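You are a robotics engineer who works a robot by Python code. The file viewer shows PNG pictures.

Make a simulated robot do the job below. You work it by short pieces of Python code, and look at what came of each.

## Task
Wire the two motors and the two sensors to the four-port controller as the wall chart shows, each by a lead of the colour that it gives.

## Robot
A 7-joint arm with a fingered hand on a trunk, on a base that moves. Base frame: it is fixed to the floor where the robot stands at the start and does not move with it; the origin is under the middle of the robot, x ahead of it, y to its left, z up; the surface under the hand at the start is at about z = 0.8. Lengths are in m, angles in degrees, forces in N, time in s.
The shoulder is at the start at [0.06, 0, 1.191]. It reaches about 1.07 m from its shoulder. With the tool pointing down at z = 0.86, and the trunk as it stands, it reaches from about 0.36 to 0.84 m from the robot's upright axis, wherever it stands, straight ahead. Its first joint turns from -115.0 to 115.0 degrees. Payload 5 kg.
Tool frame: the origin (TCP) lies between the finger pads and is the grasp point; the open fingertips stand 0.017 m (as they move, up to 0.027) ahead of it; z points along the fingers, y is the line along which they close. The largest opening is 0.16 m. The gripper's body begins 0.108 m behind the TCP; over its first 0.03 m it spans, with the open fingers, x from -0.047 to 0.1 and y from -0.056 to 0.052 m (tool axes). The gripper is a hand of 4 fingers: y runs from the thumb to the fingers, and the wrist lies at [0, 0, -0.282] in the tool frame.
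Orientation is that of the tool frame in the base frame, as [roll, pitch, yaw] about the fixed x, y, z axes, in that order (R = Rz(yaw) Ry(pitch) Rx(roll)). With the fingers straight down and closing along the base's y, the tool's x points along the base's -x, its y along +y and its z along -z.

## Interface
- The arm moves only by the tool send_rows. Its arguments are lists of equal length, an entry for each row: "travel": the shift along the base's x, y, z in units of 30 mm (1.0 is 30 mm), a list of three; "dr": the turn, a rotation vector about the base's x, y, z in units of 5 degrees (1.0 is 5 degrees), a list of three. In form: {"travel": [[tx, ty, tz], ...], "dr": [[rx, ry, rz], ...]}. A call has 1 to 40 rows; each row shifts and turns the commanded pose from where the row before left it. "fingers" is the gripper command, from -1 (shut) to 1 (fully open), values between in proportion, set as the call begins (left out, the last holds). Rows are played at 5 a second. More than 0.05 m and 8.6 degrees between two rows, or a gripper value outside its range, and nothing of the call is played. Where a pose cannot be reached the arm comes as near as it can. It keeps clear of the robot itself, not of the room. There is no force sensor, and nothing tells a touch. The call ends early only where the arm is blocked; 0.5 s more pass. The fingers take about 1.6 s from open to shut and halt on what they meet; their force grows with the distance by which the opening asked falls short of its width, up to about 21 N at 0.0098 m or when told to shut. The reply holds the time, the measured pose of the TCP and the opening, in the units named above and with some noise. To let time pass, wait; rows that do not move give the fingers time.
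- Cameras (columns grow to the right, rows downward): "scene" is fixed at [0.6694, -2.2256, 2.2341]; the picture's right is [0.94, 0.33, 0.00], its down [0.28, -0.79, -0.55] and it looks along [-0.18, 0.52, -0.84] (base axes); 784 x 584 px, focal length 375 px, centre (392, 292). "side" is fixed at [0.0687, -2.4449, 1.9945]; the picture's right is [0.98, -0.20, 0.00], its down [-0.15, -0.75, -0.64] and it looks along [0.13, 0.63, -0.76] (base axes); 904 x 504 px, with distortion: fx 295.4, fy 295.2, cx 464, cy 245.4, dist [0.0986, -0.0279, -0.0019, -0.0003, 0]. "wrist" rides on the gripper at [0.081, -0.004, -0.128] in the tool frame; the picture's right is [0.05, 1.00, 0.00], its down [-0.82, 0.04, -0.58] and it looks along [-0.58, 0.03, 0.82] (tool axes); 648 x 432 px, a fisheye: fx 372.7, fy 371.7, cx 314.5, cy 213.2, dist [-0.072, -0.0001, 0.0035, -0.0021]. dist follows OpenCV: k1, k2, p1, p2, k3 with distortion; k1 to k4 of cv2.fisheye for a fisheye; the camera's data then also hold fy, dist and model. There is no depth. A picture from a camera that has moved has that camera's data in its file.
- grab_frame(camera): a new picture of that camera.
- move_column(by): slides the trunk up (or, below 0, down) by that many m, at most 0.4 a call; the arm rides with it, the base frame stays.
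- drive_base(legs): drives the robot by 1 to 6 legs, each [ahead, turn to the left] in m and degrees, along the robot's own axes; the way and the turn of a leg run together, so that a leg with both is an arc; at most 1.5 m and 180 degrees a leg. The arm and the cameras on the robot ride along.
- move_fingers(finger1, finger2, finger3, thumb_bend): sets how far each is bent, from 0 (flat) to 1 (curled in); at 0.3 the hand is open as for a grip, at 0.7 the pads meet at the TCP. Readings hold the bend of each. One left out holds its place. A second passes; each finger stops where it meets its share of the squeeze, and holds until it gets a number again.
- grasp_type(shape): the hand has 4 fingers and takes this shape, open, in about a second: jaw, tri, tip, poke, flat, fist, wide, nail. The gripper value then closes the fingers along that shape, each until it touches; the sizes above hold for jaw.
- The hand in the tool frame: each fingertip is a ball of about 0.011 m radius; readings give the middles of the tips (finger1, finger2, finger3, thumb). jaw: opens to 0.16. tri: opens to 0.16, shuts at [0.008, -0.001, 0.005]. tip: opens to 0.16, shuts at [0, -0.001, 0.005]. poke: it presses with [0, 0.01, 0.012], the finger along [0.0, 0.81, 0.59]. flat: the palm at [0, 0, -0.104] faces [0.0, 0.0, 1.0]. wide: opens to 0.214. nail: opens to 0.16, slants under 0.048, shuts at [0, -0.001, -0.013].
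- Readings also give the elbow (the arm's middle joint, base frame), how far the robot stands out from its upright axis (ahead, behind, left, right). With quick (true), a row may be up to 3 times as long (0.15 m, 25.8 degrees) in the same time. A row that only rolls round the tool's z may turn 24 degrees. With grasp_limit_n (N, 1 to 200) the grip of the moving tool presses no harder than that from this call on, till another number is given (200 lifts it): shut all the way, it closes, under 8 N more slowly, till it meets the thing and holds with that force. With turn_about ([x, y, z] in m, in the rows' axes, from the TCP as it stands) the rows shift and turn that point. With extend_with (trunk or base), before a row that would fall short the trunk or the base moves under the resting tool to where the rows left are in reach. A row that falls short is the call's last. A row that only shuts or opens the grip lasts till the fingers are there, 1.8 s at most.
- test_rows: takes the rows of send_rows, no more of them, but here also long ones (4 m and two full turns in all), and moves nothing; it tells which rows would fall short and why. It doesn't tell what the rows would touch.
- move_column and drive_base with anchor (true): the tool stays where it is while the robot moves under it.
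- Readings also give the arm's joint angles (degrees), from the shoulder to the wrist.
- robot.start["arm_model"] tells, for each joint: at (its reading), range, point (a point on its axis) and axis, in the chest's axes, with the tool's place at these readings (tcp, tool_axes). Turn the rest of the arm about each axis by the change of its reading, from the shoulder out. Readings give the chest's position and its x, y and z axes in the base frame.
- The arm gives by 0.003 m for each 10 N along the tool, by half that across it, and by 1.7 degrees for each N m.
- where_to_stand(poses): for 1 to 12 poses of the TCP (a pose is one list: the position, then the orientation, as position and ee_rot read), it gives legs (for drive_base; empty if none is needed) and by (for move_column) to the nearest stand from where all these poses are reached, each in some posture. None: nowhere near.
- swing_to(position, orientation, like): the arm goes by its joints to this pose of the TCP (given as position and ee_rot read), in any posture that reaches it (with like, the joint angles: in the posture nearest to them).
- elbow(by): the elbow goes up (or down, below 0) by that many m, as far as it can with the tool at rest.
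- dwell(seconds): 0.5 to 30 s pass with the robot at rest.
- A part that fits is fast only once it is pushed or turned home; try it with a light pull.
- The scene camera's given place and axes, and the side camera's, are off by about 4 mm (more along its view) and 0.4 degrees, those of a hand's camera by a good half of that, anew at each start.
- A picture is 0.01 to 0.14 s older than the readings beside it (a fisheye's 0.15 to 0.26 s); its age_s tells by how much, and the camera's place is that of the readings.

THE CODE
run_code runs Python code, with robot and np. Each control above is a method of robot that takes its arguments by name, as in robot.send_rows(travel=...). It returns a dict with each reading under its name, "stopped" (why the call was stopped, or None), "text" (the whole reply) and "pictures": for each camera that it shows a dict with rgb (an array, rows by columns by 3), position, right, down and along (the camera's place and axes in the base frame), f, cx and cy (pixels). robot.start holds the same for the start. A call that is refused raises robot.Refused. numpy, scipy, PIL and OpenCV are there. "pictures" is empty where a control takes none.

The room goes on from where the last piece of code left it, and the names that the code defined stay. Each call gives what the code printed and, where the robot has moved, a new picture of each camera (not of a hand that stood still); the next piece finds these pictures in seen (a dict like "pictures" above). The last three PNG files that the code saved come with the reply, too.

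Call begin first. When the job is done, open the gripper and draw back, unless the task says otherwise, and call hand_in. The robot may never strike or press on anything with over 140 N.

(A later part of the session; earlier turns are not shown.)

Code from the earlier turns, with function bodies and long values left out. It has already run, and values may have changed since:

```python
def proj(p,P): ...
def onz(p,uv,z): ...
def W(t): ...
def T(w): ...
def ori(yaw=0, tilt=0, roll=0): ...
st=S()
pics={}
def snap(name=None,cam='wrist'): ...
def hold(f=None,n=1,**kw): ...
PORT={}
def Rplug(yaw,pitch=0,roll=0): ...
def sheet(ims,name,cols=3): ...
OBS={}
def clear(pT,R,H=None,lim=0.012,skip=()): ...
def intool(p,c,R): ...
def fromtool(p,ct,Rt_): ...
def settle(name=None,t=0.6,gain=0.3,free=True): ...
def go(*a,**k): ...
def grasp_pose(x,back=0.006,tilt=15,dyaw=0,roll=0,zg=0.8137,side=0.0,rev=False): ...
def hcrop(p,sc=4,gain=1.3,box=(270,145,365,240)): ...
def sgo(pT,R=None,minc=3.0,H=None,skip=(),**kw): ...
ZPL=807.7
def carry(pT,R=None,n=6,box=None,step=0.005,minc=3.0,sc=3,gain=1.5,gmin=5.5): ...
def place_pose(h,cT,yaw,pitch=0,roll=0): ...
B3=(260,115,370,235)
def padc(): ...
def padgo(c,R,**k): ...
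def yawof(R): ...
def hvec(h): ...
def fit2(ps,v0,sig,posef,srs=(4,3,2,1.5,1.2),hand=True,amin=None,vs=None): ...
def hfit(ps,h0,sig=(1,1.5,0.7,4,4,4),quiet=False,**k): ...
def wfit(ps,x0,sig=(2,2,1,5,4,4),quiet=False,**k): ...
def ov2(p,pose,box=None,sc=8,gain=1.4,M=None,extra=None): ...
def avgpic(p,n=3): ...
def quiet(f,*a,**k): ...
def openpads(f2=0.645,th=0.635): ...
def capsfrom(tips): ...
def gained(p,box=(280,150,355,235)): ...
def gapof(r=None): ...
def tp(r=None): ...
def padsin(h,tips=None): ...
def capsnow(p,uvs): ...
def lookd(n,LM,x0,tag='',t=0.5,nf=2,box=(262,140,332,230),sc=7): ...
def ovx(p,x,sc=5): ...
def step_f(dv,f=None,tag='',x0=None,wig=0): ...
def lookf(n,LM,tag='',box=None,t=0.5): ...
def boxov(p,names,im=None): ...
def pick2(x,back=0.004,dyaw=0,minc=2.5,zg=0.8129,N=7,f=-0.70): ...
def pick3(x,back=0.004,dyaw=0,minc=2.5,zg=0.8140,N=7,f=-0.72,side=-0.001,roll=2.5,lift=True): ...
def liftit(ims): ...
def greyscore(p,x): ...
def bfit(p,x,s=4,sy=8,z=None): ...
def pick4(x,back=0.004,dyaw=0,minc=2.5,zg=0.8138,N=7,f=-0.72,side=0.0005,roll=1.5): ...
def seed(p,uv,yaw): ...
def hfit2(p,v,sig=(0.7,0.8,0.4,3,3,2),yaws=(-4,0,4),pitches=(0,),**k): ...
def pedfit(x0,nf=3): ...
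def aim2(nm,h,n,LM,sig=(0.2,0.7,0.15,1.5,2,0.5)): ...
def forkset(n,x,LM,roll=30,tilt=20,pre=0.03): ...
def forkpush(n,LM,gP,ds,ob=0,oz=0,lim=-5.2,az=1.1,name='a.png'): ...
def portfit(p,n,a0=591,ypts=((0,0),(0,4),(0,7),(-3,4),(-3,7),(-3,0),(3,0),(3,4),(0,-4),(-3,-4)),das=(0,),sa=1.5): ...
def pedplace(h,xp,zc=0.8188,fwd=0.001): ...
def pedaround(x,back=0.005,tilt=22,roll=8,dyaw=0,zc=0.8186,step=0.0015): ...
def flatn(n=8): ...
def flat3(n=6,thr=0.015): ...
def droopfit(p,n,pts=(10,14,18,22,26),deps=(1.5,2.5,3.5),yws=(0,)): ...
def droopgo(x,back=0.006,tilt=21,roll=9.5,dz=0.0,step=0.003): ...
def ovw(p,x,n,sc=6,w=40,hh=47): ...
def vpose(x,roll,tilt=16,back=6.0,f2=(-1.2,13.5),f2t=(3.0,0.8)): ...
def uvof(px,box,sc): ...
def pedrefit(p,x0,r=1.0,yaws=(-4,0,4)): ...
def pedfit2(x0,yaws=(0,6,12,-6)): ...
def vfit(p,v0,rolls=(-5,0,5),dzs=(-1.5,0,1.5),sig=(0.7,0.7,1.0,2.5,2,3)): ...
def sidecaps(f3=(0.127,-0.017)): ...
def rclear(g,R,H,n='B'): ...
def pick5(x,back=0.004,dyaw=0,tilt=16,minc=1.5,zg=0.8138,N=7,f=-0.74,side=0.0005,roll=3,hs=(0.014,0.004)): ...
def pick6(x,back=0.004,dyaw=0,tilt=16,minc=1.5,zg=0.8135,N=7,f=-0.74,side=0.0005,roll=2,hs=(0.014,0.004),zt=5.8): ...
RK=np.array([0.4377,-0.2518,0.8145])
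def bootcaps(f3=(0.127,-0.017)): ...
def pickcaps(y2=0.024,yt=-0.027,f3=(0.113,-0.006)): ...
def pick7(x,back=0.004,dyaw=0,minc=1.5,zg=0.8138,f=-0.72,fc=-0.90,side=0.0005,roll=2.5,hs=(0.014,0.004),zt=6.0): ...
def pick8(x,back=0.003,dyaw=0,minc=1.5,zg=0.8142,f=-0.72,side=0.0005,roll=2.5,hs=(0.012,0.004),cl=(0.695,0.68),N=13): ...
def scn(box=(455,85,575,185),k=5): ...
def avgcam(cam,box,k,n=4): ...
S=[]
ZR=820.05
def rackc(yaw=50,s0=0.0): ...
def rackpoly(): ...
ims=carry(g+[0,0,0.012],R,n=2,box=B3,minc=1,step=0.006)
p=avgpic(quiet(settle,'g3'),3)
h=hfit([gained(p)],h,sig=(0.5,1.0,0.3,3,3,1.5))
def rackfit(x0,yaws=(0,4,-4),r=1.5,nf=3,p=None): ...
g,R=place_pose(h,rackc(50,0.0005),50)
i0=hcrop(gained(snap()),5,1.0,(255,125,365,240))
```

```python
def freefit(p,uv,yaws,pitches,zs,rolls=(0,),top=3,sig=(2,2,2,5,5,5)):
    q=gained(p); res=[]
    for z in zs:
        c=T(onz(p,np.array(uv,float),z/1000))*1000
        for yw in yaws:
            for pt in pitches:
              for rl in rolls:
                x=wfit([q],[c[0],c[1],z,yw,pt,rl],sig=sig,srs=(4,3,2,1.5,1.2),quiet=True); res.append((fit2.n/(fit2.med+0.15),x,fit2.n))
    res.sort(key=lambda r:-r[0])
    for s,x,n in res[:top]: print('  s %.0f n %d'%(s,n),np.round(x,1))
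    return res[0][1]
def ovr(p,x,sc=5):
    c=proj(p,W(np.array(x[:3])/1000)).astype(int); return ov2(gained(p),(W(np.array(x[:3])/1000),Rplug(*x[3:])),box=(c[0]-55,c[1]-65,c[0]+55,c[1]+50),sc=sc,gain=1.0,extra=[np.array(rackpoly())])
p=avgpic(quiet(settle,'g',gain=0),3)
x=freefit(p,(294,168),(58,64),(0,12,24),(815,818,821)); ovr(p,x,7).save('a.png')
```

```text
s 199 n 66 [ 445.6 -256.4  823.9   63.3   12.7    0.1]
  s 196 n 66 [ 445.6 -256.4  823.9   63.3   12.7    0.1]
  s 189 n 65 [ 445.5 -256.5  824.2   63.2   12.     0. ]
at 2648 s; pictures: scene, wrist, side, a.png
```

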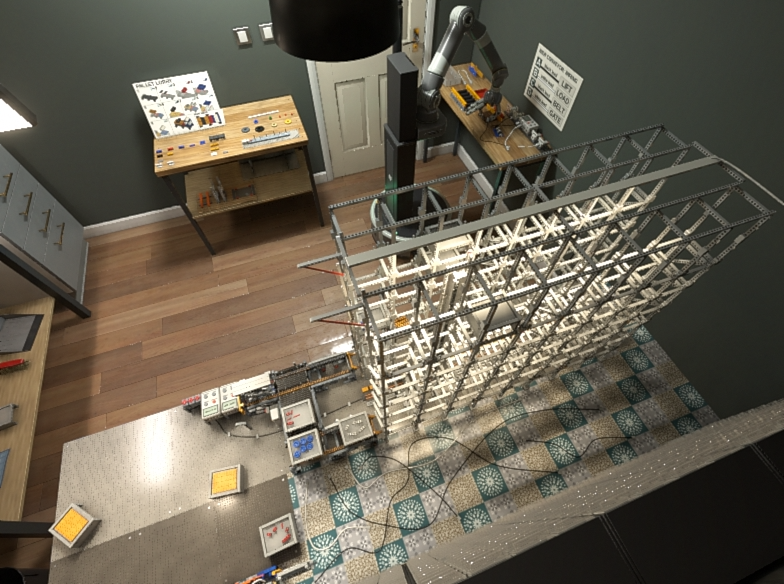

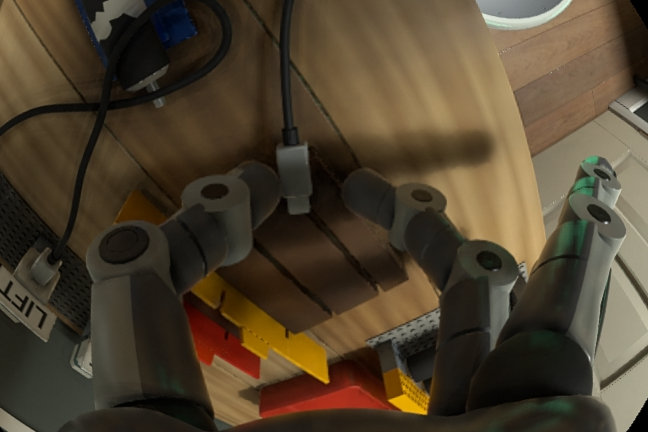

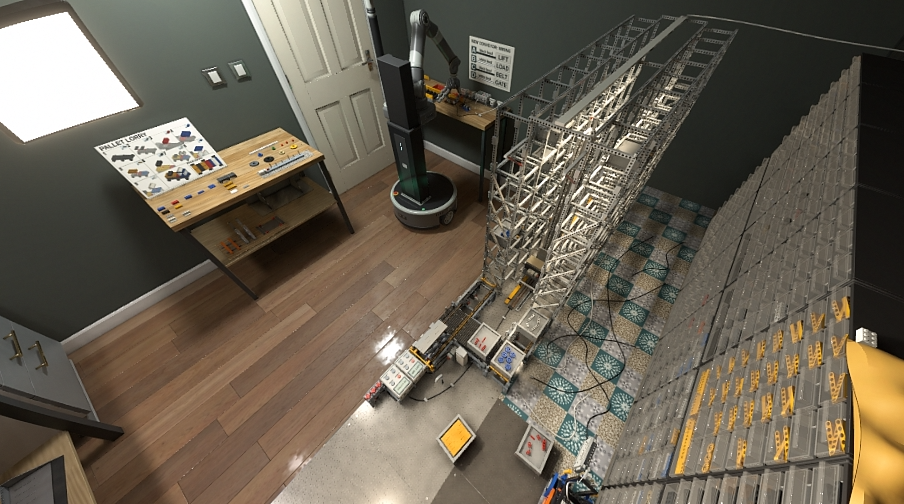

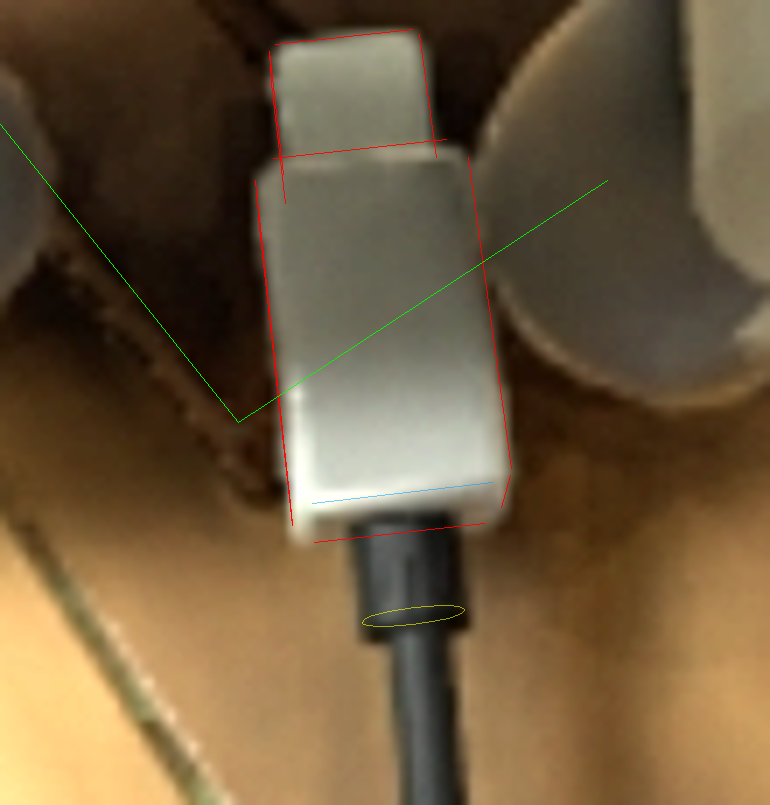

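```python
yv=T(st.R[:,1]); xv=-T(st.R[:,0])
go(T(st.p)-0.005*yv+[0,0,0.001],step=0.001); p1=avgpic(quiet(settle,'g',gain=0),3); x1=freefit(p1,proj(p1,W(x[:3]/1000)),(63,),(8,16),(819,822),top=2); i1=ovr(p1,x1)
# second view: hand tilted back and rolled, pads still astride and higher
c=padc()-0.008*xv+[0,0,0.010]; padgo(c,ori(63,20,18),step=0.003,astep=2.5,minc=1); p2=avgpic(quiet(settle,'g',gain=0.3),3); x2=freefit(p2,proj(p2,W(x1[:3]/1000)),(63,),(8,16),(819,822),top=2)
xj=wfit([gained(p1),gained(p2)],x2,sig=(2,2,2,4,4,4),srs=(4,3,2,1.5,1.2)); sheet([i1,ovr(p1,xj),ovr(p2,xj)],'a.png',3)
```

```text
s 118 n 46 [ 447.2 -256.8  818.4   61.4   24.7    1.7]
  s 106 n 35 [ 447.3 -256.8  822.    62.2   -0.     2.3]
clear {'f2/pallet': 5.0, 'th/pallet': 5.4}
  s 74 n 22 [ 446.3 -261.7  823.5   59.2   10.    -0.2]
  s 73 n 22 [ 447.1 -258.3  820.9   58.8   10.9   -2.1]
world abz,yaw,pitch,roll [ 447.03 -259.98  822.96   57.86   15.67   -8.18] sd [0.1  0.19 0.33 0.3  1.05 0.89] n 64 med 0.22
at 2653 s; pictures: scene, wrist, side, a.png
```

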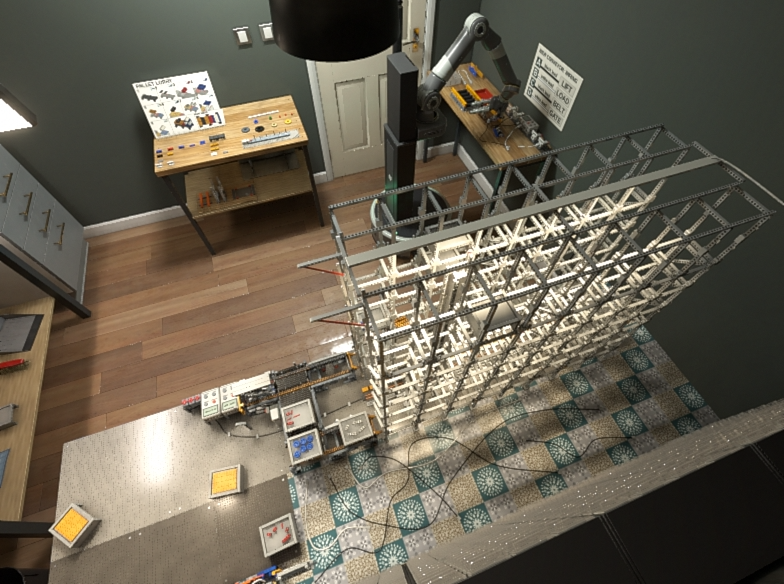

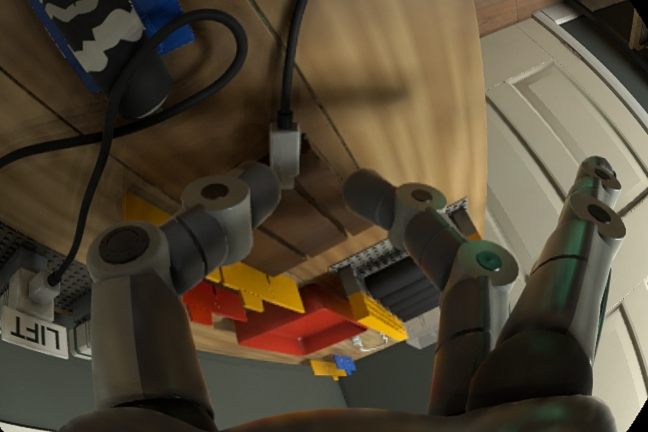

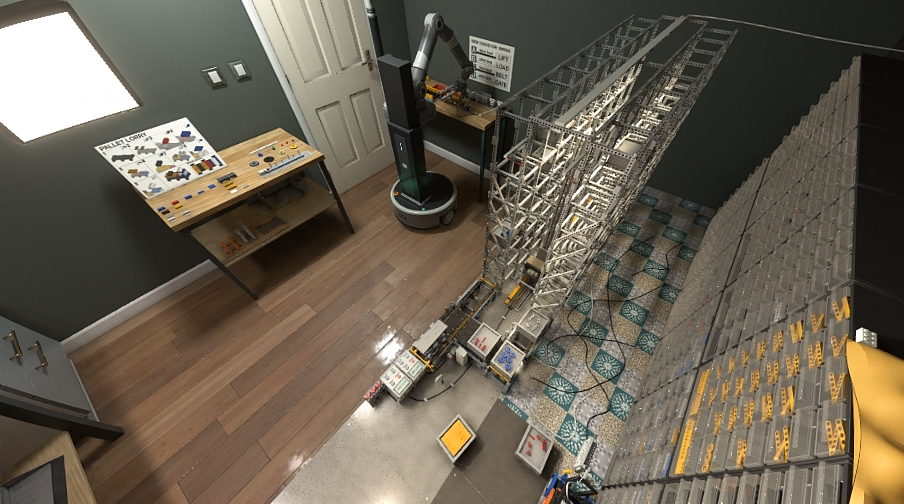

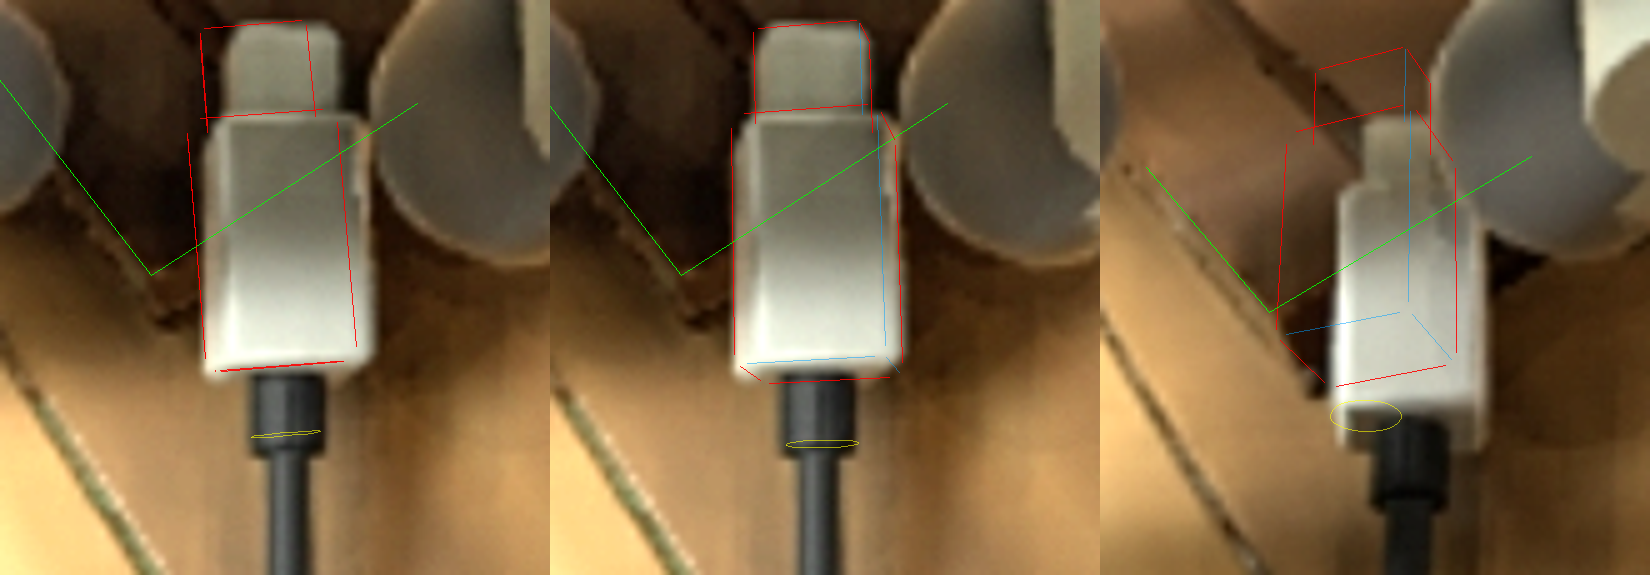

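```python
padgo(padc()+[0,0,0.012],ori(63,0,0),step=0.004,astep=3,minc=1); p1=avgpic(quiet(settle,'g',gain=0.3),3)
padgo(padc()+[-0.005,-0.012,0.0],ori(63,15,20),step=0.004,astep=3,minc=1); p2=avgpic(quiet(settle,'g',gain=0.3),3)
sheet([hcrop(gained(p1),6,1.0,(230,70,360,220)),hcrop(gained(p2),6,1.0,(230,70,360,220))],'a.png',2)
```

```text
at 2659 s; pictures: scene, wrist, side, a.png
```

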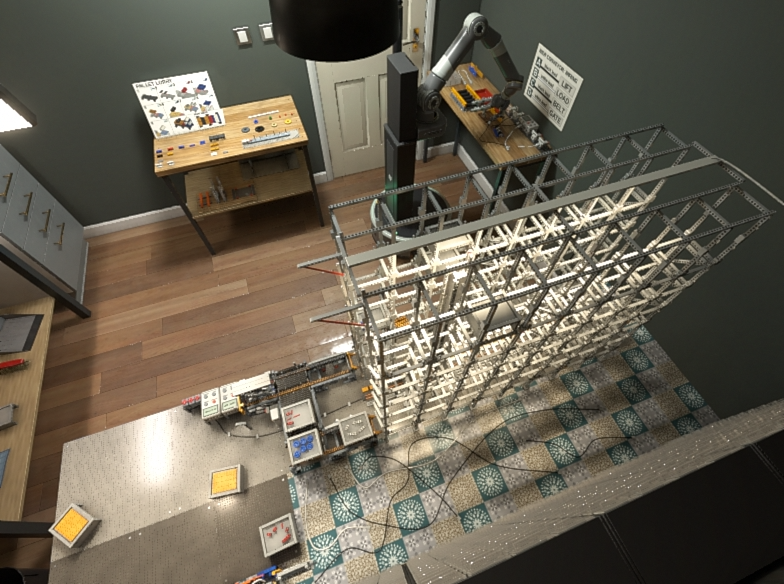

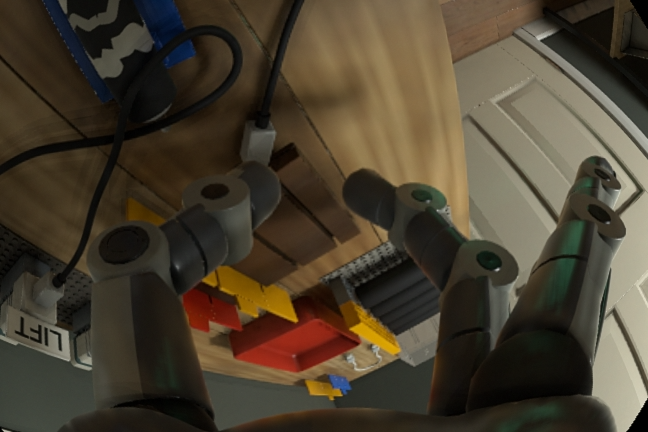

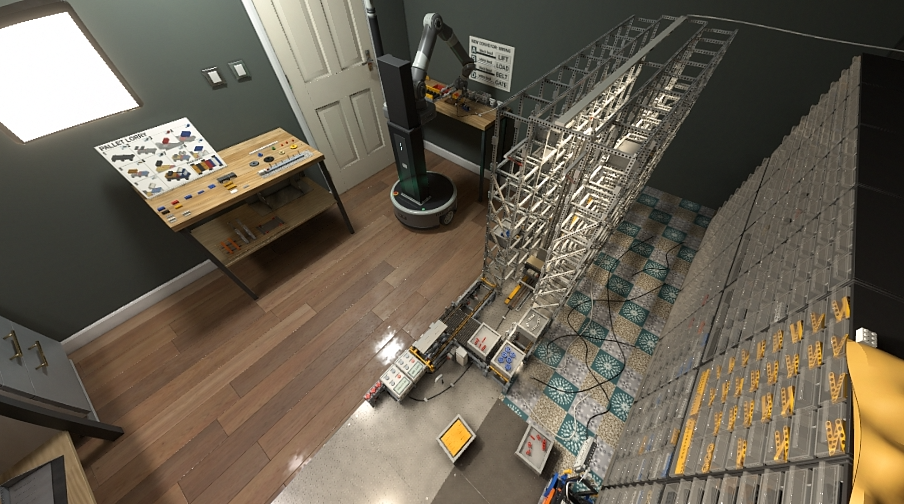

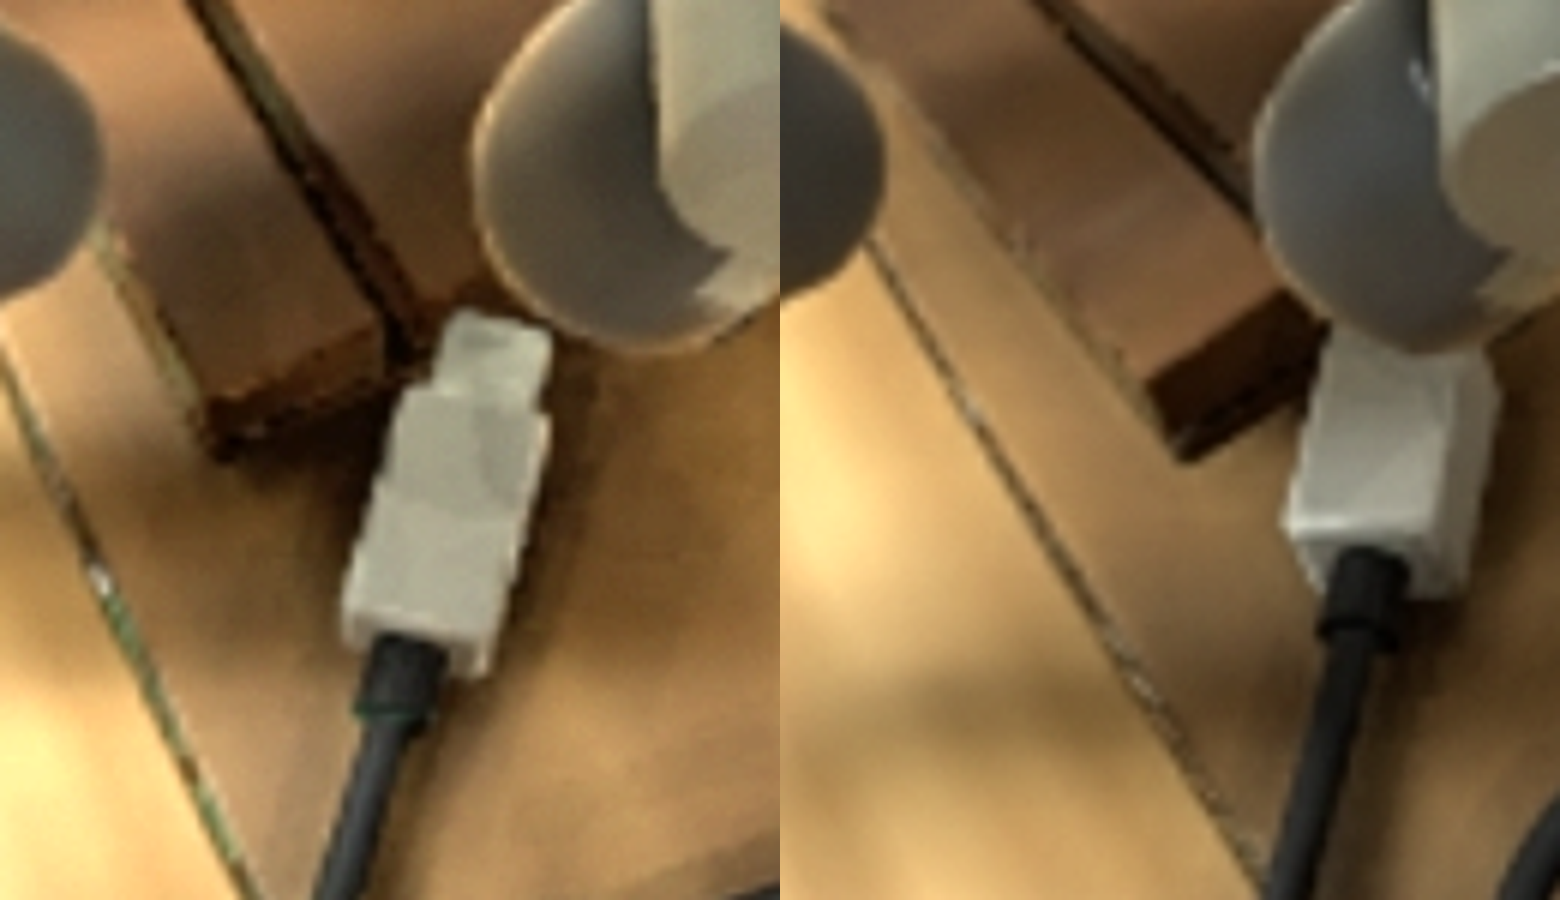

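```python
uv1=(360-450/6,220-510/6); res=[]
for rl,z in ((0,807.6),(90,808.5)):
    c=T(onz(p1,np.array(uv1),z/1000))*1000
    for yw in (48,55):
        xx=wfit([gained(p1),gained(p2)],[c[0],c[1],z,yw,0,rl],sig=(2,2,0.7,4,2,3),srs=(4,3,2,1.5,1.2),quiet=True); print(rl,np.round(xx,1),fit2.n,round(fit2.med,2)); res.append((fit2.n/(fit2.med+0.15),xx))
x=max(res,key=lambda r:r[0])[1]; sheet([ovr(p1,x),ovr(p2,x),avgcam('scene',(465,100,545,170),7,2)],'a.png',3)
```

```text
0 [ 452.8 -268.5  806.8   49.1    3.8   -3.1] 80 0.22
0 [ 452.8 -268.5  806.8   49.2    3.8   -3.1] 80 0.21
90 [ 452.4 -269.   807.1   49.5    2.5   78.1] 66 0.24
90 [ 451.6 -269.   808.5   53.1    1.3   95.3] 64 0.22
at 2659 s; pictures: a.png
```

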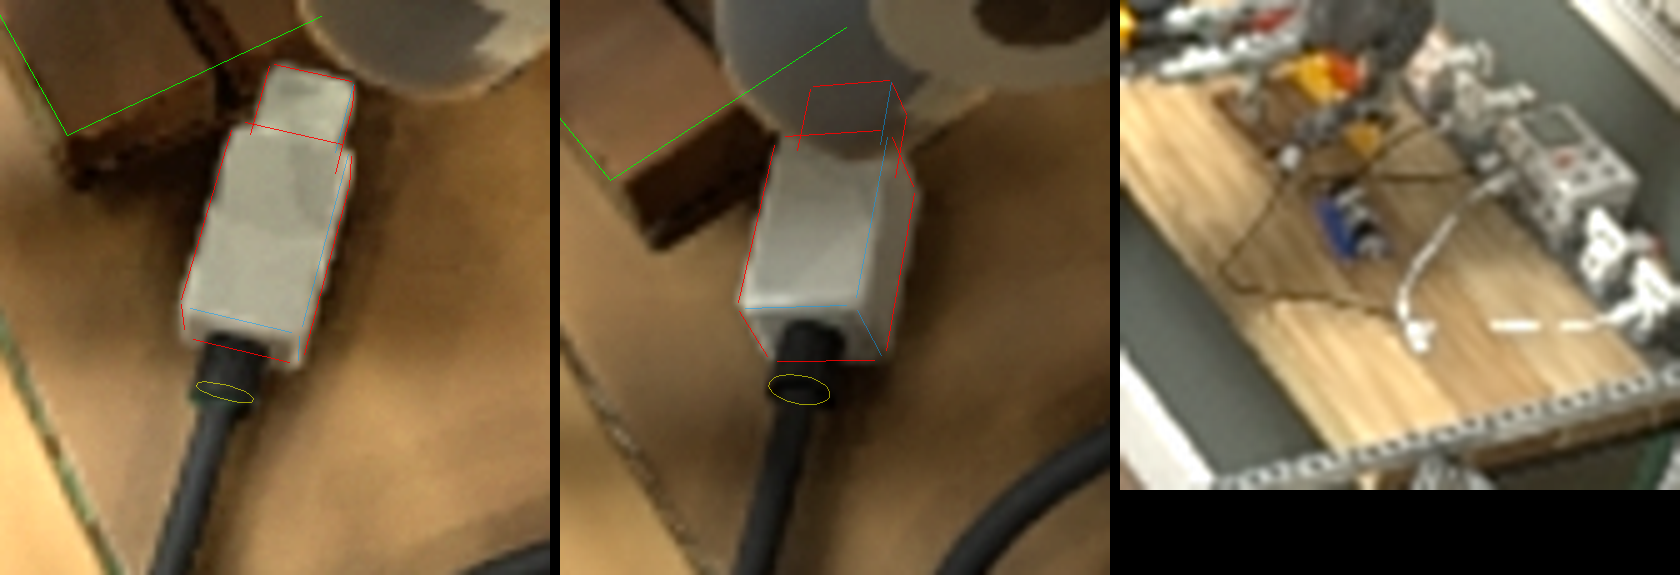

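```python
L=[]
for k,p in pics.items():
    if 'tips' in p and 'tcp' in p:
        t=p['tips']; gp=(t[1,1]-t[3,1]-0.024)*1000
        if gp<6:
            c=T(p['tcp']+p['Rt']@((t[1]+t[3])/2)); n=min(PORT,key=lambda n:abs(PORT[n][1]-c[1])); rl=np.degrees(np.arcsin(T(p['Rt'][:,1])[2]))
            print(k,'gap %.1f'%gp,n,np.round((c-PORT[n])*1000,1),'roll %.0f'%rl); L.append(k)
sheet([hcrop(gained(pics[k]),4,1.0,B3) for k in L[-8:]],'a.png',4); print(L[-8:])
```

```text
k5 gap 2.1 B [-23.5  -4.8   0.7] roll 6
g6 gap 2.8 LOAD [-208.7  -23.9  -18. ] roll 6
g9 gap 2.1 LOAD [-207.9  -21.5  -19.4] roll 6
i1 gap 1.2 B [-26.9  -4.8   0.3] roll 6
i2 gap 2.1 D [-22.8  -1.9  -0.1] roll 7
i4 gap 2.1 D [-22.4  -1.4  -0.1] roll 7
i5 gap 2.1 D [-21.3  -2.    0.6] roll 7
i6 gap 2.1 D [-19.   -2.2   0.5] roll 7
i7 gap -1.0 D [-18.5   0.    1.1] roll 8
j6 gap 5.4 C [-75.4  12.1  80.4] roll 12
j7 gap 5.4 LIFT [-65.1  -1.2  36.1] roll 12
l5 gap -4.2 D [-26.3  -4.7   4.3] roll 8
m0 gap -4.1 LIFT [-43.5  -3.3  53.1] roll 4
t2 gap -0.8 LOAD [-75.9  20.4 -10.9] roll 2
t13 gap 3.3 LOAD [-208.2  -21.8  -11.9] roll 2
a0 gap 5.9 A [-19.8  -0.8   1.7] roll 7
a3 gap 3.6 A [-13.7  -0.    1.7] roll 3
a4 gap 3.6 A [-19.2   0.7   1.3] roll 3
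pk gap -10.2 B [-75.6   5.2 130.3] roll -0
d6 gap 1.3 A [-17.    0.1   3.3] roll 7
d7.5 gap 1.3 A [-16.8  -0.1   3. ] roll 7
d9 gap 1.9 A [-16.5   0.    2.7] roll 8
d10 gap 1.8 A [-16.6   0.1   3. ] roll 8
rel0 gap 2.5 A [-16.9   0.2   2.5] roll 7
q2 gap 5.8 A [-19.6   0.5   2. ] roll 7
w0 gap 5.4 LIFT [-18.5  -2.1   1.9] roll 6
w1 gap 5.4 LIFT [-18.4  -2.1   1.9] roll 6
u1 gap 6.0 A [-20.4  -0.6  -0.1] roll 4
u0 gap 6.0 A [-20.4  -0.6  -0.1] roll 4
u-0.8 gap 6.0 A [-21.4  -0.5  -0.4] roll 4
u-1.6 gap 6.0 A [-23.9  -0.6   0.6] roll 4
za3 gap 5.7 A [-19.7  -1.2  -0.7] roll 10
za5.4 gap 4.8 A [-18.3  -0.6  -0.2] roll 10
zb8.4 gap 5.6 A [-15.4  -0.9  -0. ] roll 10
zb9.1 gap 5.6 A [-13.7  -0.8  -0.4] roll 10
zb9.8 gap 5.6 A [-13.6  -1.1  -0.1] roll 10
zc10.5 gap 5.6 A [-12.4  -0.8  -0.2] roll 10
zc8.3 gap 5.6 A [-13.9  -0.9  -0. ] roll 10
zc4.3 gap 5.6 A [-14.9  -1.1   0.3] roll 10
zd3.3 gap 5.6 A [-15.3  -1.2  -0. ] roll 10
zd2.4 gap 5.6 A [-16.1  -1.2   0.2] roll 10
zd6.4 gap 6.0 A [-15.6  -1.3   0.3] roll 10
ze8.4 gap 6.0 A [-14.2  -1.4  -0.1] roll 10
ze9.4 gap 6.0 A [-11.9   0.1  -0.6] roll 10
ze10.3 gap 6.0 A [-12.6  -1.3  -0.1] roll 10
ze11 gap 6.0 A [-13.4  -1.5  -0.2] roll 10
ze7 gap 6.0 A [-13.9  -1.1   0.5] roll 10
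i0.5 gap 5.4 LIFT [-24.2  -1.5   1.8] roll 6
i1.7 gap 5.4 LIFT [-23.   -1.6   2.1] roll 6
i2.9 gap 5.4 LIFT [-22.3  -1.7   2.3] roll 6
i4.1 gap 5.4 LIFT [-21.2  -1.8   2.3] roll 6
i5.2 gap 2.1 D [-23.5  -2.6  -1.1] roll 7
i6.3 gap 5.4 LIFT [-20.2  -2.1   2.4] roll 6
i7.4 gap 5.4 LIFT [-19.5  -1.8   2.5] roll 6
i8.5 gap 5.4 LIFT [-17.   -3.4   1. ] roll 6
i9.5 gap 5.4 LIFT [-18.4  -1.6   1.1] roll 6
i10.5 gap 5.4 LIFT [-18.6  -2.1   1.9] roll 6
q1_0 gap 5.4 LIFT [-18.3  -1.5   1.6] roll 6
q1.8_0 gap 5.4 LIFT [-18.3  -1.5   1.6] roll 6
q0.8_1.2 gap 5.4 LIFT [-18.   -1.9   2.5] roll 6
q0.8_-1.2 gap 5.4 LIFT [-16.7  -1.5   1.5] roll 6
q-0.5_0 gap 5.4 LIFT [-16.9  -2.1   2.2] roll 6
q0.8_0 gap 5.4 LIFT [-16.7  -1.6   1.9] roll 6
r11.2 gap 5.4 LIFT [-15.5  -1.6   2.3] roll 6
r12.2 gap 5.4 LIFT [-12.9  -1.9   2.3] roll 6
r13 gap 5.4 LIFT [-13.8  -1.3   1.9] roll 6
r13.8 gap 6.0 LIFT [-14.1  -1.2   1.5] roll 6
r14.6 gap 6.0 LIFT [-14.   -1.5   1.4] roll 6
a3.2 gap 5.9 A [-16.6  -2.9   0.6] roll 7
l-4 gap 2.1 D [-30.7  -1.2  -1.3] roll 7
l-1.2 gap 2.1 D [-28.   -2.4  -0.1] roll 7
i2.2 gap 1.2 B [-25.   -5.9  -0.3] roll 6
i3.4 gap 1.2 B [-24.6  -6.3   0.2] roll 6
i4.4 gap 1.2 B [-24.2  -6.5   0.6] roll 6
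i5.4 gap 1.2 B [-24.1  -6.1   0.2] roll 6
j5.4 gap 1.2 B [-23.3  -5.7   0.6] roll 6
j5.8 gap 1.2 B [-23.4  -4.9  -0. ] roll 6
j6.4 gap 1.9 B [-23.   -5.1   0.2] roll 6
k3.4 gap 2.1 B [-24.3  -5.5  -0.7] roll 6
k2.2 gap 2.1 B [-25.9  -5.5  -0.3] roll 6
i1.2 gap 2.1 D [-26.1  -2.9  -1.1] roll 7
i2.6 gap 2.1 D [-24.7  -2.4  -1. ] roll 7
i6.2 gap 2.1 D [-22.   -2.1  -0.2] roll 7
j6.5 gap 2.1 D [-21.7  -1.5   0.7] roll 8
j6.9 gap 2.1 D [-21.7  -0.9  -0.8] roll 7
now gap 2.1 D [-21.7  -0.9  -0.8] roll 7
i5.5 gap 2.1 D [-22.2  -1.8  -1. ] roll 7
i4.5 gap 2.1 D [-23.5  -1.4  -0.7] roll 7
i3.8 gap 2.1 D [-23.4  -1.4  -0.6] roll 7
sq gap -1.0 D [-18.8   0.1   1.3] roll 8
m gap 5.7 B [-40.2  -6.6   0. ] roll 62
r gap -2.5 D [-37.8 -14.   -8.2] roll 54
['j6.9', 'now', 'i5.5', 'i4.5', 'i3.8', 'sq', 'm', 'r']
at 2659 s; pictures: a.png
```

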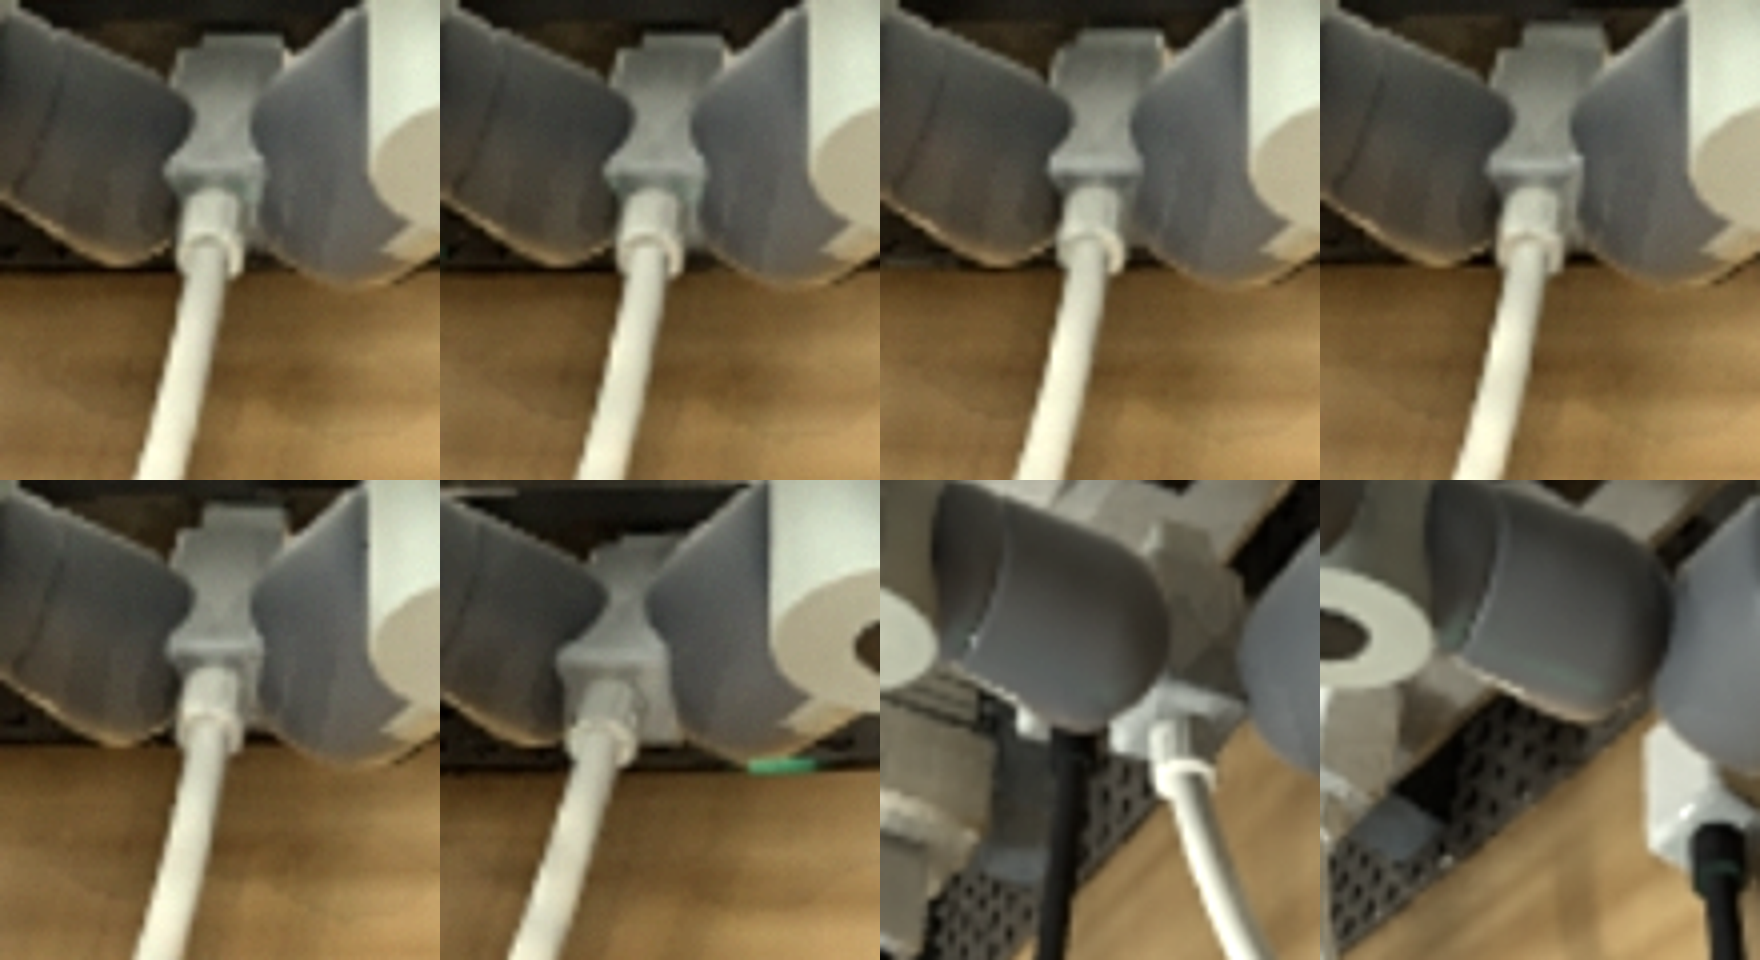

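```python
def pick9(x,back=0.004,dyaw=0,minc=1.0,zg=0.8140,side=0.0,roll=2.5,cl=(0.695,0.68),minlow=-3,lift=0.012):
    hold(-0.72,2,grasp_limit_n=200)
    g,R=grasp_pose(x,back=back,tilt=0,dyaw=dyaw,zg=zg,side=side,roll=roll)
    sgo(g+[0,0,0.014],R,step=0.015,astep=5,minc=minc); p=avgpic(quiet(settle,'d1',gain=0.3),2); x=bfit(p,x,s=3,sy=4)
    hold(-0.78,2,grasp_limit_n=13); st.last=robot.move_fingers(finger1=0,finger3=0); quiet(flat3,1)
    g,R=grasp_pose(x,back=back,tilt=0,dyaw=dyaw,zg=zg,side=side,roll=roll)
    sgo(g+[0,0,0.005],R,step=0.003,astep=2,minc=minlow); p=avgpic(quiet(settle,'d1',gain=0),2); e=T(p['meas']-st.p); x=bfit(p,x,s=1,sy=0)
    g,R=grasp_pose(x,back=back,tilt=0,dyaw=dyaw,zg=zg,side=side,roll=roll)
    sgo(g-np.clip(e*0.5,-0.001,0.001),R,step=0.002,minc=minlow)
    p=avgpic(quiet(settle,'dn',gain=0,free=False),2); x=bfit(p,x,s=1,sy=0)
    h0=intool(p,W(x[:3]/1000),Rplug(*x[3:])); print('before',np.round(hvec(h0),1),*padsin(h0),'dev',np.round(p['dev'],1),st.last['bend'])
    ims=[ov2(gained(p),fromtool(p,*h0),box=B3,sc=4,gain=1.0)]
    st.last=robot.move_fingers(finger2=cl[0],thumb_bend=cl[1]); print('gap',gapof(),tp()); ims.append(hcrop(gained(snap()),4,1.0,B3))
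    go(T(st.p)+[0,0,0.004],step=0.001); ims+=carry(T(st.p)+[0,0,lift],n=1,box=B3,sc=4,gain=1.5,minc=-3.5)
    p=avgpic(quiet(settle,'g1'),3); v=hvec(h0); h=hfit2(p,[v[0]+0.3,0,v[2],v[3],v[4]*0.55,v[5]],yaws=(-3,0,3),pitches=(0,))
    ims.append(ov2(gained(p),fromtool(p,*h),box=B3,sc=4,gain=1.0)); sheet(ims,'a.png',4); return h
x=np.array([452.8,-268.5,ZPL,49.2,0,0])
for dy in (8,12,15):
    g,R=grasp_pose(x,back=0.004,tilt=0,dyaw=dy,zg=0.814,side=0,roll=2.5); print(dy,{k:v for k,v in clear(g,R,pickcaps(0.019,-0.021,(0.125,-0.015)),lim=0.008).items() if 'table' not in k})
sgo([0.45,-0.268,0.86],ori(61,0,2.5),step=0.008,astep=4,minc=2)
h=pick9(x,back=0.004,dyaw=12,lift=0.016)
```

```text
8 {'f2/pallet': -1.2}
12 {'f2/pallet': 0.3}
15 {'f2/pallet': 1.4}
clear {'f2/pallet': 6.8}
bfit [ 452.3 -269.   807.7   48.9] grey 0.30 n 46 med 0.23
clear {'f2/pallet': 1.5, 'f2/table': 5.4, 'th/table': 3.8}
bfit [ 451.7 -269.3  807.7   49.6] grey 0.26 n 47 med 0.22
clear {'f2/table': 0.7, 'th/table': -1.0, 'f2/pallet': 1.5}
bfit [ 451.3 -268.3  807.7   49.2] grey 0.30 n 45 med 0.43
before [ -4.7  -0.6  12.1   0.7 -12.1  -2.4] [-9.1 18.   6.5] [  0.1 -21.1   7. ] dev [-0.6  0.6  0.6] [0.0, 0.66, 0.0, 0.66]
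gap 8.7 f2 [13.8  6.6] th [-18.9   3.2] dist 32.9 ang 5.9 bend [0.0, 0.68, 0.0, 0.66]
clear {'f2/table': 5.2, 'th/table': 3.5, 'f2/pallet': 5.5}
LOST?
gaps [np.float64(4.6)] [-0.0005  0.0111  0.0066] [-0.0001 -0.0175  0.0041]
h [-3.2 -4.1 12.4  0.7 -9.1 -1. ] n 17 med 0.12 pads [-5.  14.5  6.1] [ -0.8 -13.9   8.1]
at 2672 s; pictures: scene, wrist, side, a.png
```

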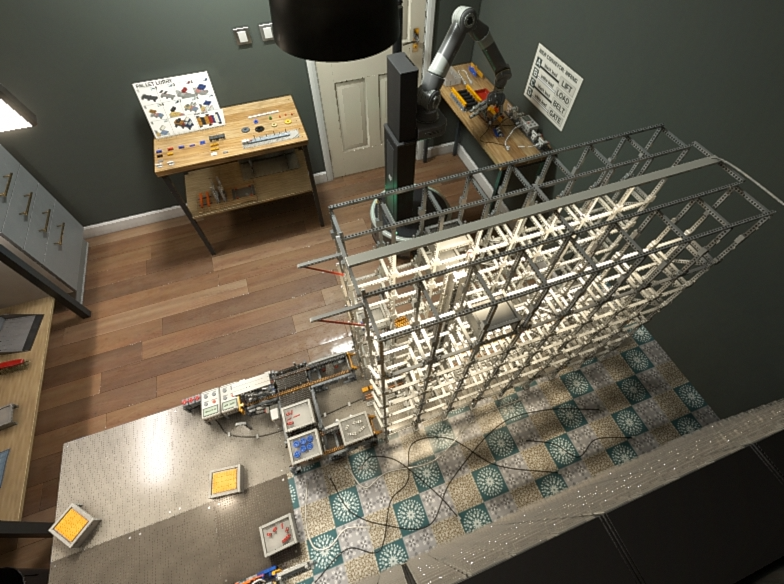

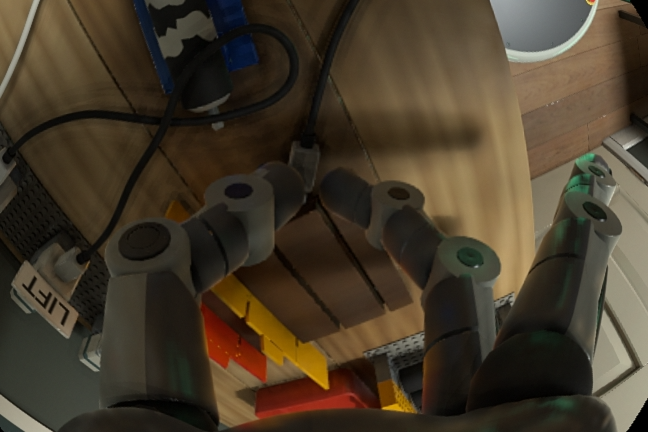

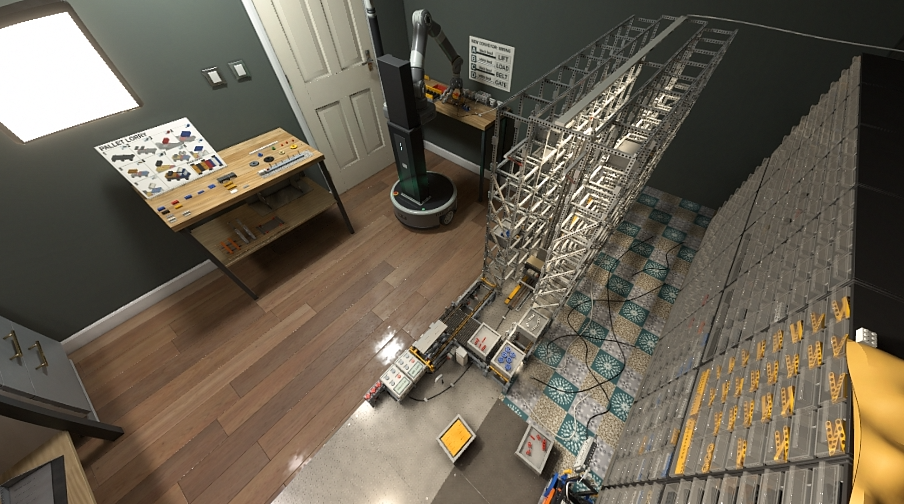

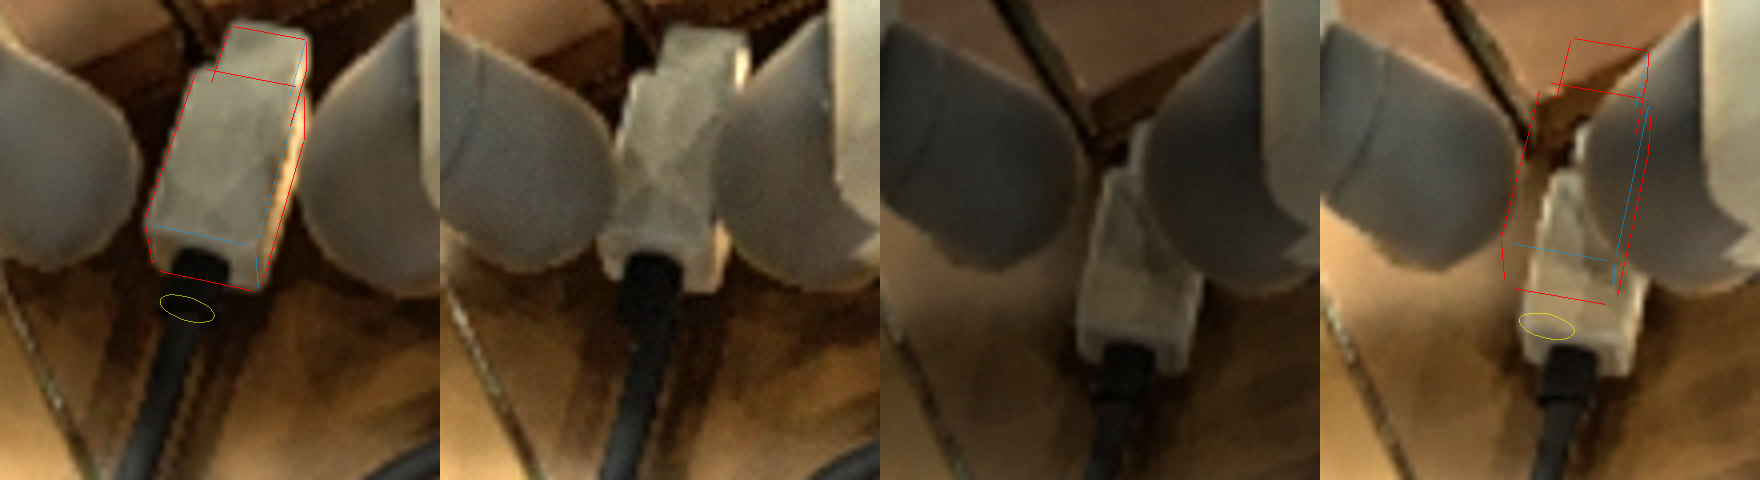

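```python
hold(-0.72,2,grasp_limit_n=200); p=avgpic(quiet(settle,'d0'),3); x=bfit(p,[451.5,-268.5,ZPL,53,0,0],s=3,sy=8)
hold(-0.78,2,grasp_limit_n=13); st.last=robot.move_fingers(finger1=0,finger3=0)
dy=max(0,60-x[3]); g,R=grasp_pose(x,back=0.004,tilt=0,dyaw=dy,zg=0.8138,side=0,roll=3.5)
sgo(g+[0,0,0.006],R,step=0.003,minc=-2); sgo(g,R,step=0.002,minc=-3)
st.last=robot.move_fingers(finger2=0.685,thumb_bend=0.672); print(gapof(),tp()); ims=[hcrop(gained(snap()),4,1.0,B3)]
go(T(st.p)+[0,0,0.0008],step=0.001); ims+=carry(T(st.p)+[-0.012,-0.012,0.0],n=2,box=B3,sc=4,gain=1.5,minc=-3.5,step=0.003)
hold(-0.72,2,grasp_limit_n=200); go(T(st.p)+[0,0,0.014],step=0.004); p=avgpic(quiet(settle,'d0'),3); x=bfit(p,[x[0]-12,x[1]-12,ZPL,57,0,0],s=6,sy=8); ims.append(ovr(p,x,4)); sheet(ims,'a.png',4)
```

```text
bfit [ 454.5 -272.6  807.7   53.5] grey 0.27 n 43 med 0.21
clear {'f2/pallet': 4.8, 'f2/table': 7.4, 'th/table': 4.5}
clear {'f2/table': 1.4, 'th/table': -1.5, 'f2/pallet': 3.1}
9.9 f2 [12.6  6. ] th [-21.3   3.1] dist 34.0 ang 4.9 bend [0.0, 0.69, 0.0, 0.65]
clear {'f2/table': 1.0, 'th/table': -3.4, 'f2/pallet': 3.3, 'th/axle': 4.0}
gaps [np.float64(13.3), np.float64(11.4)] [0.     0.0152 0.0069] [ 0.     -0.0202  0.0045]
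bfit [ 442.  -284.4  807.7   52.6] grey 0.31 n 54 med 0.32
at 2686 s; pictures: scene, wrist, side, a.png
```

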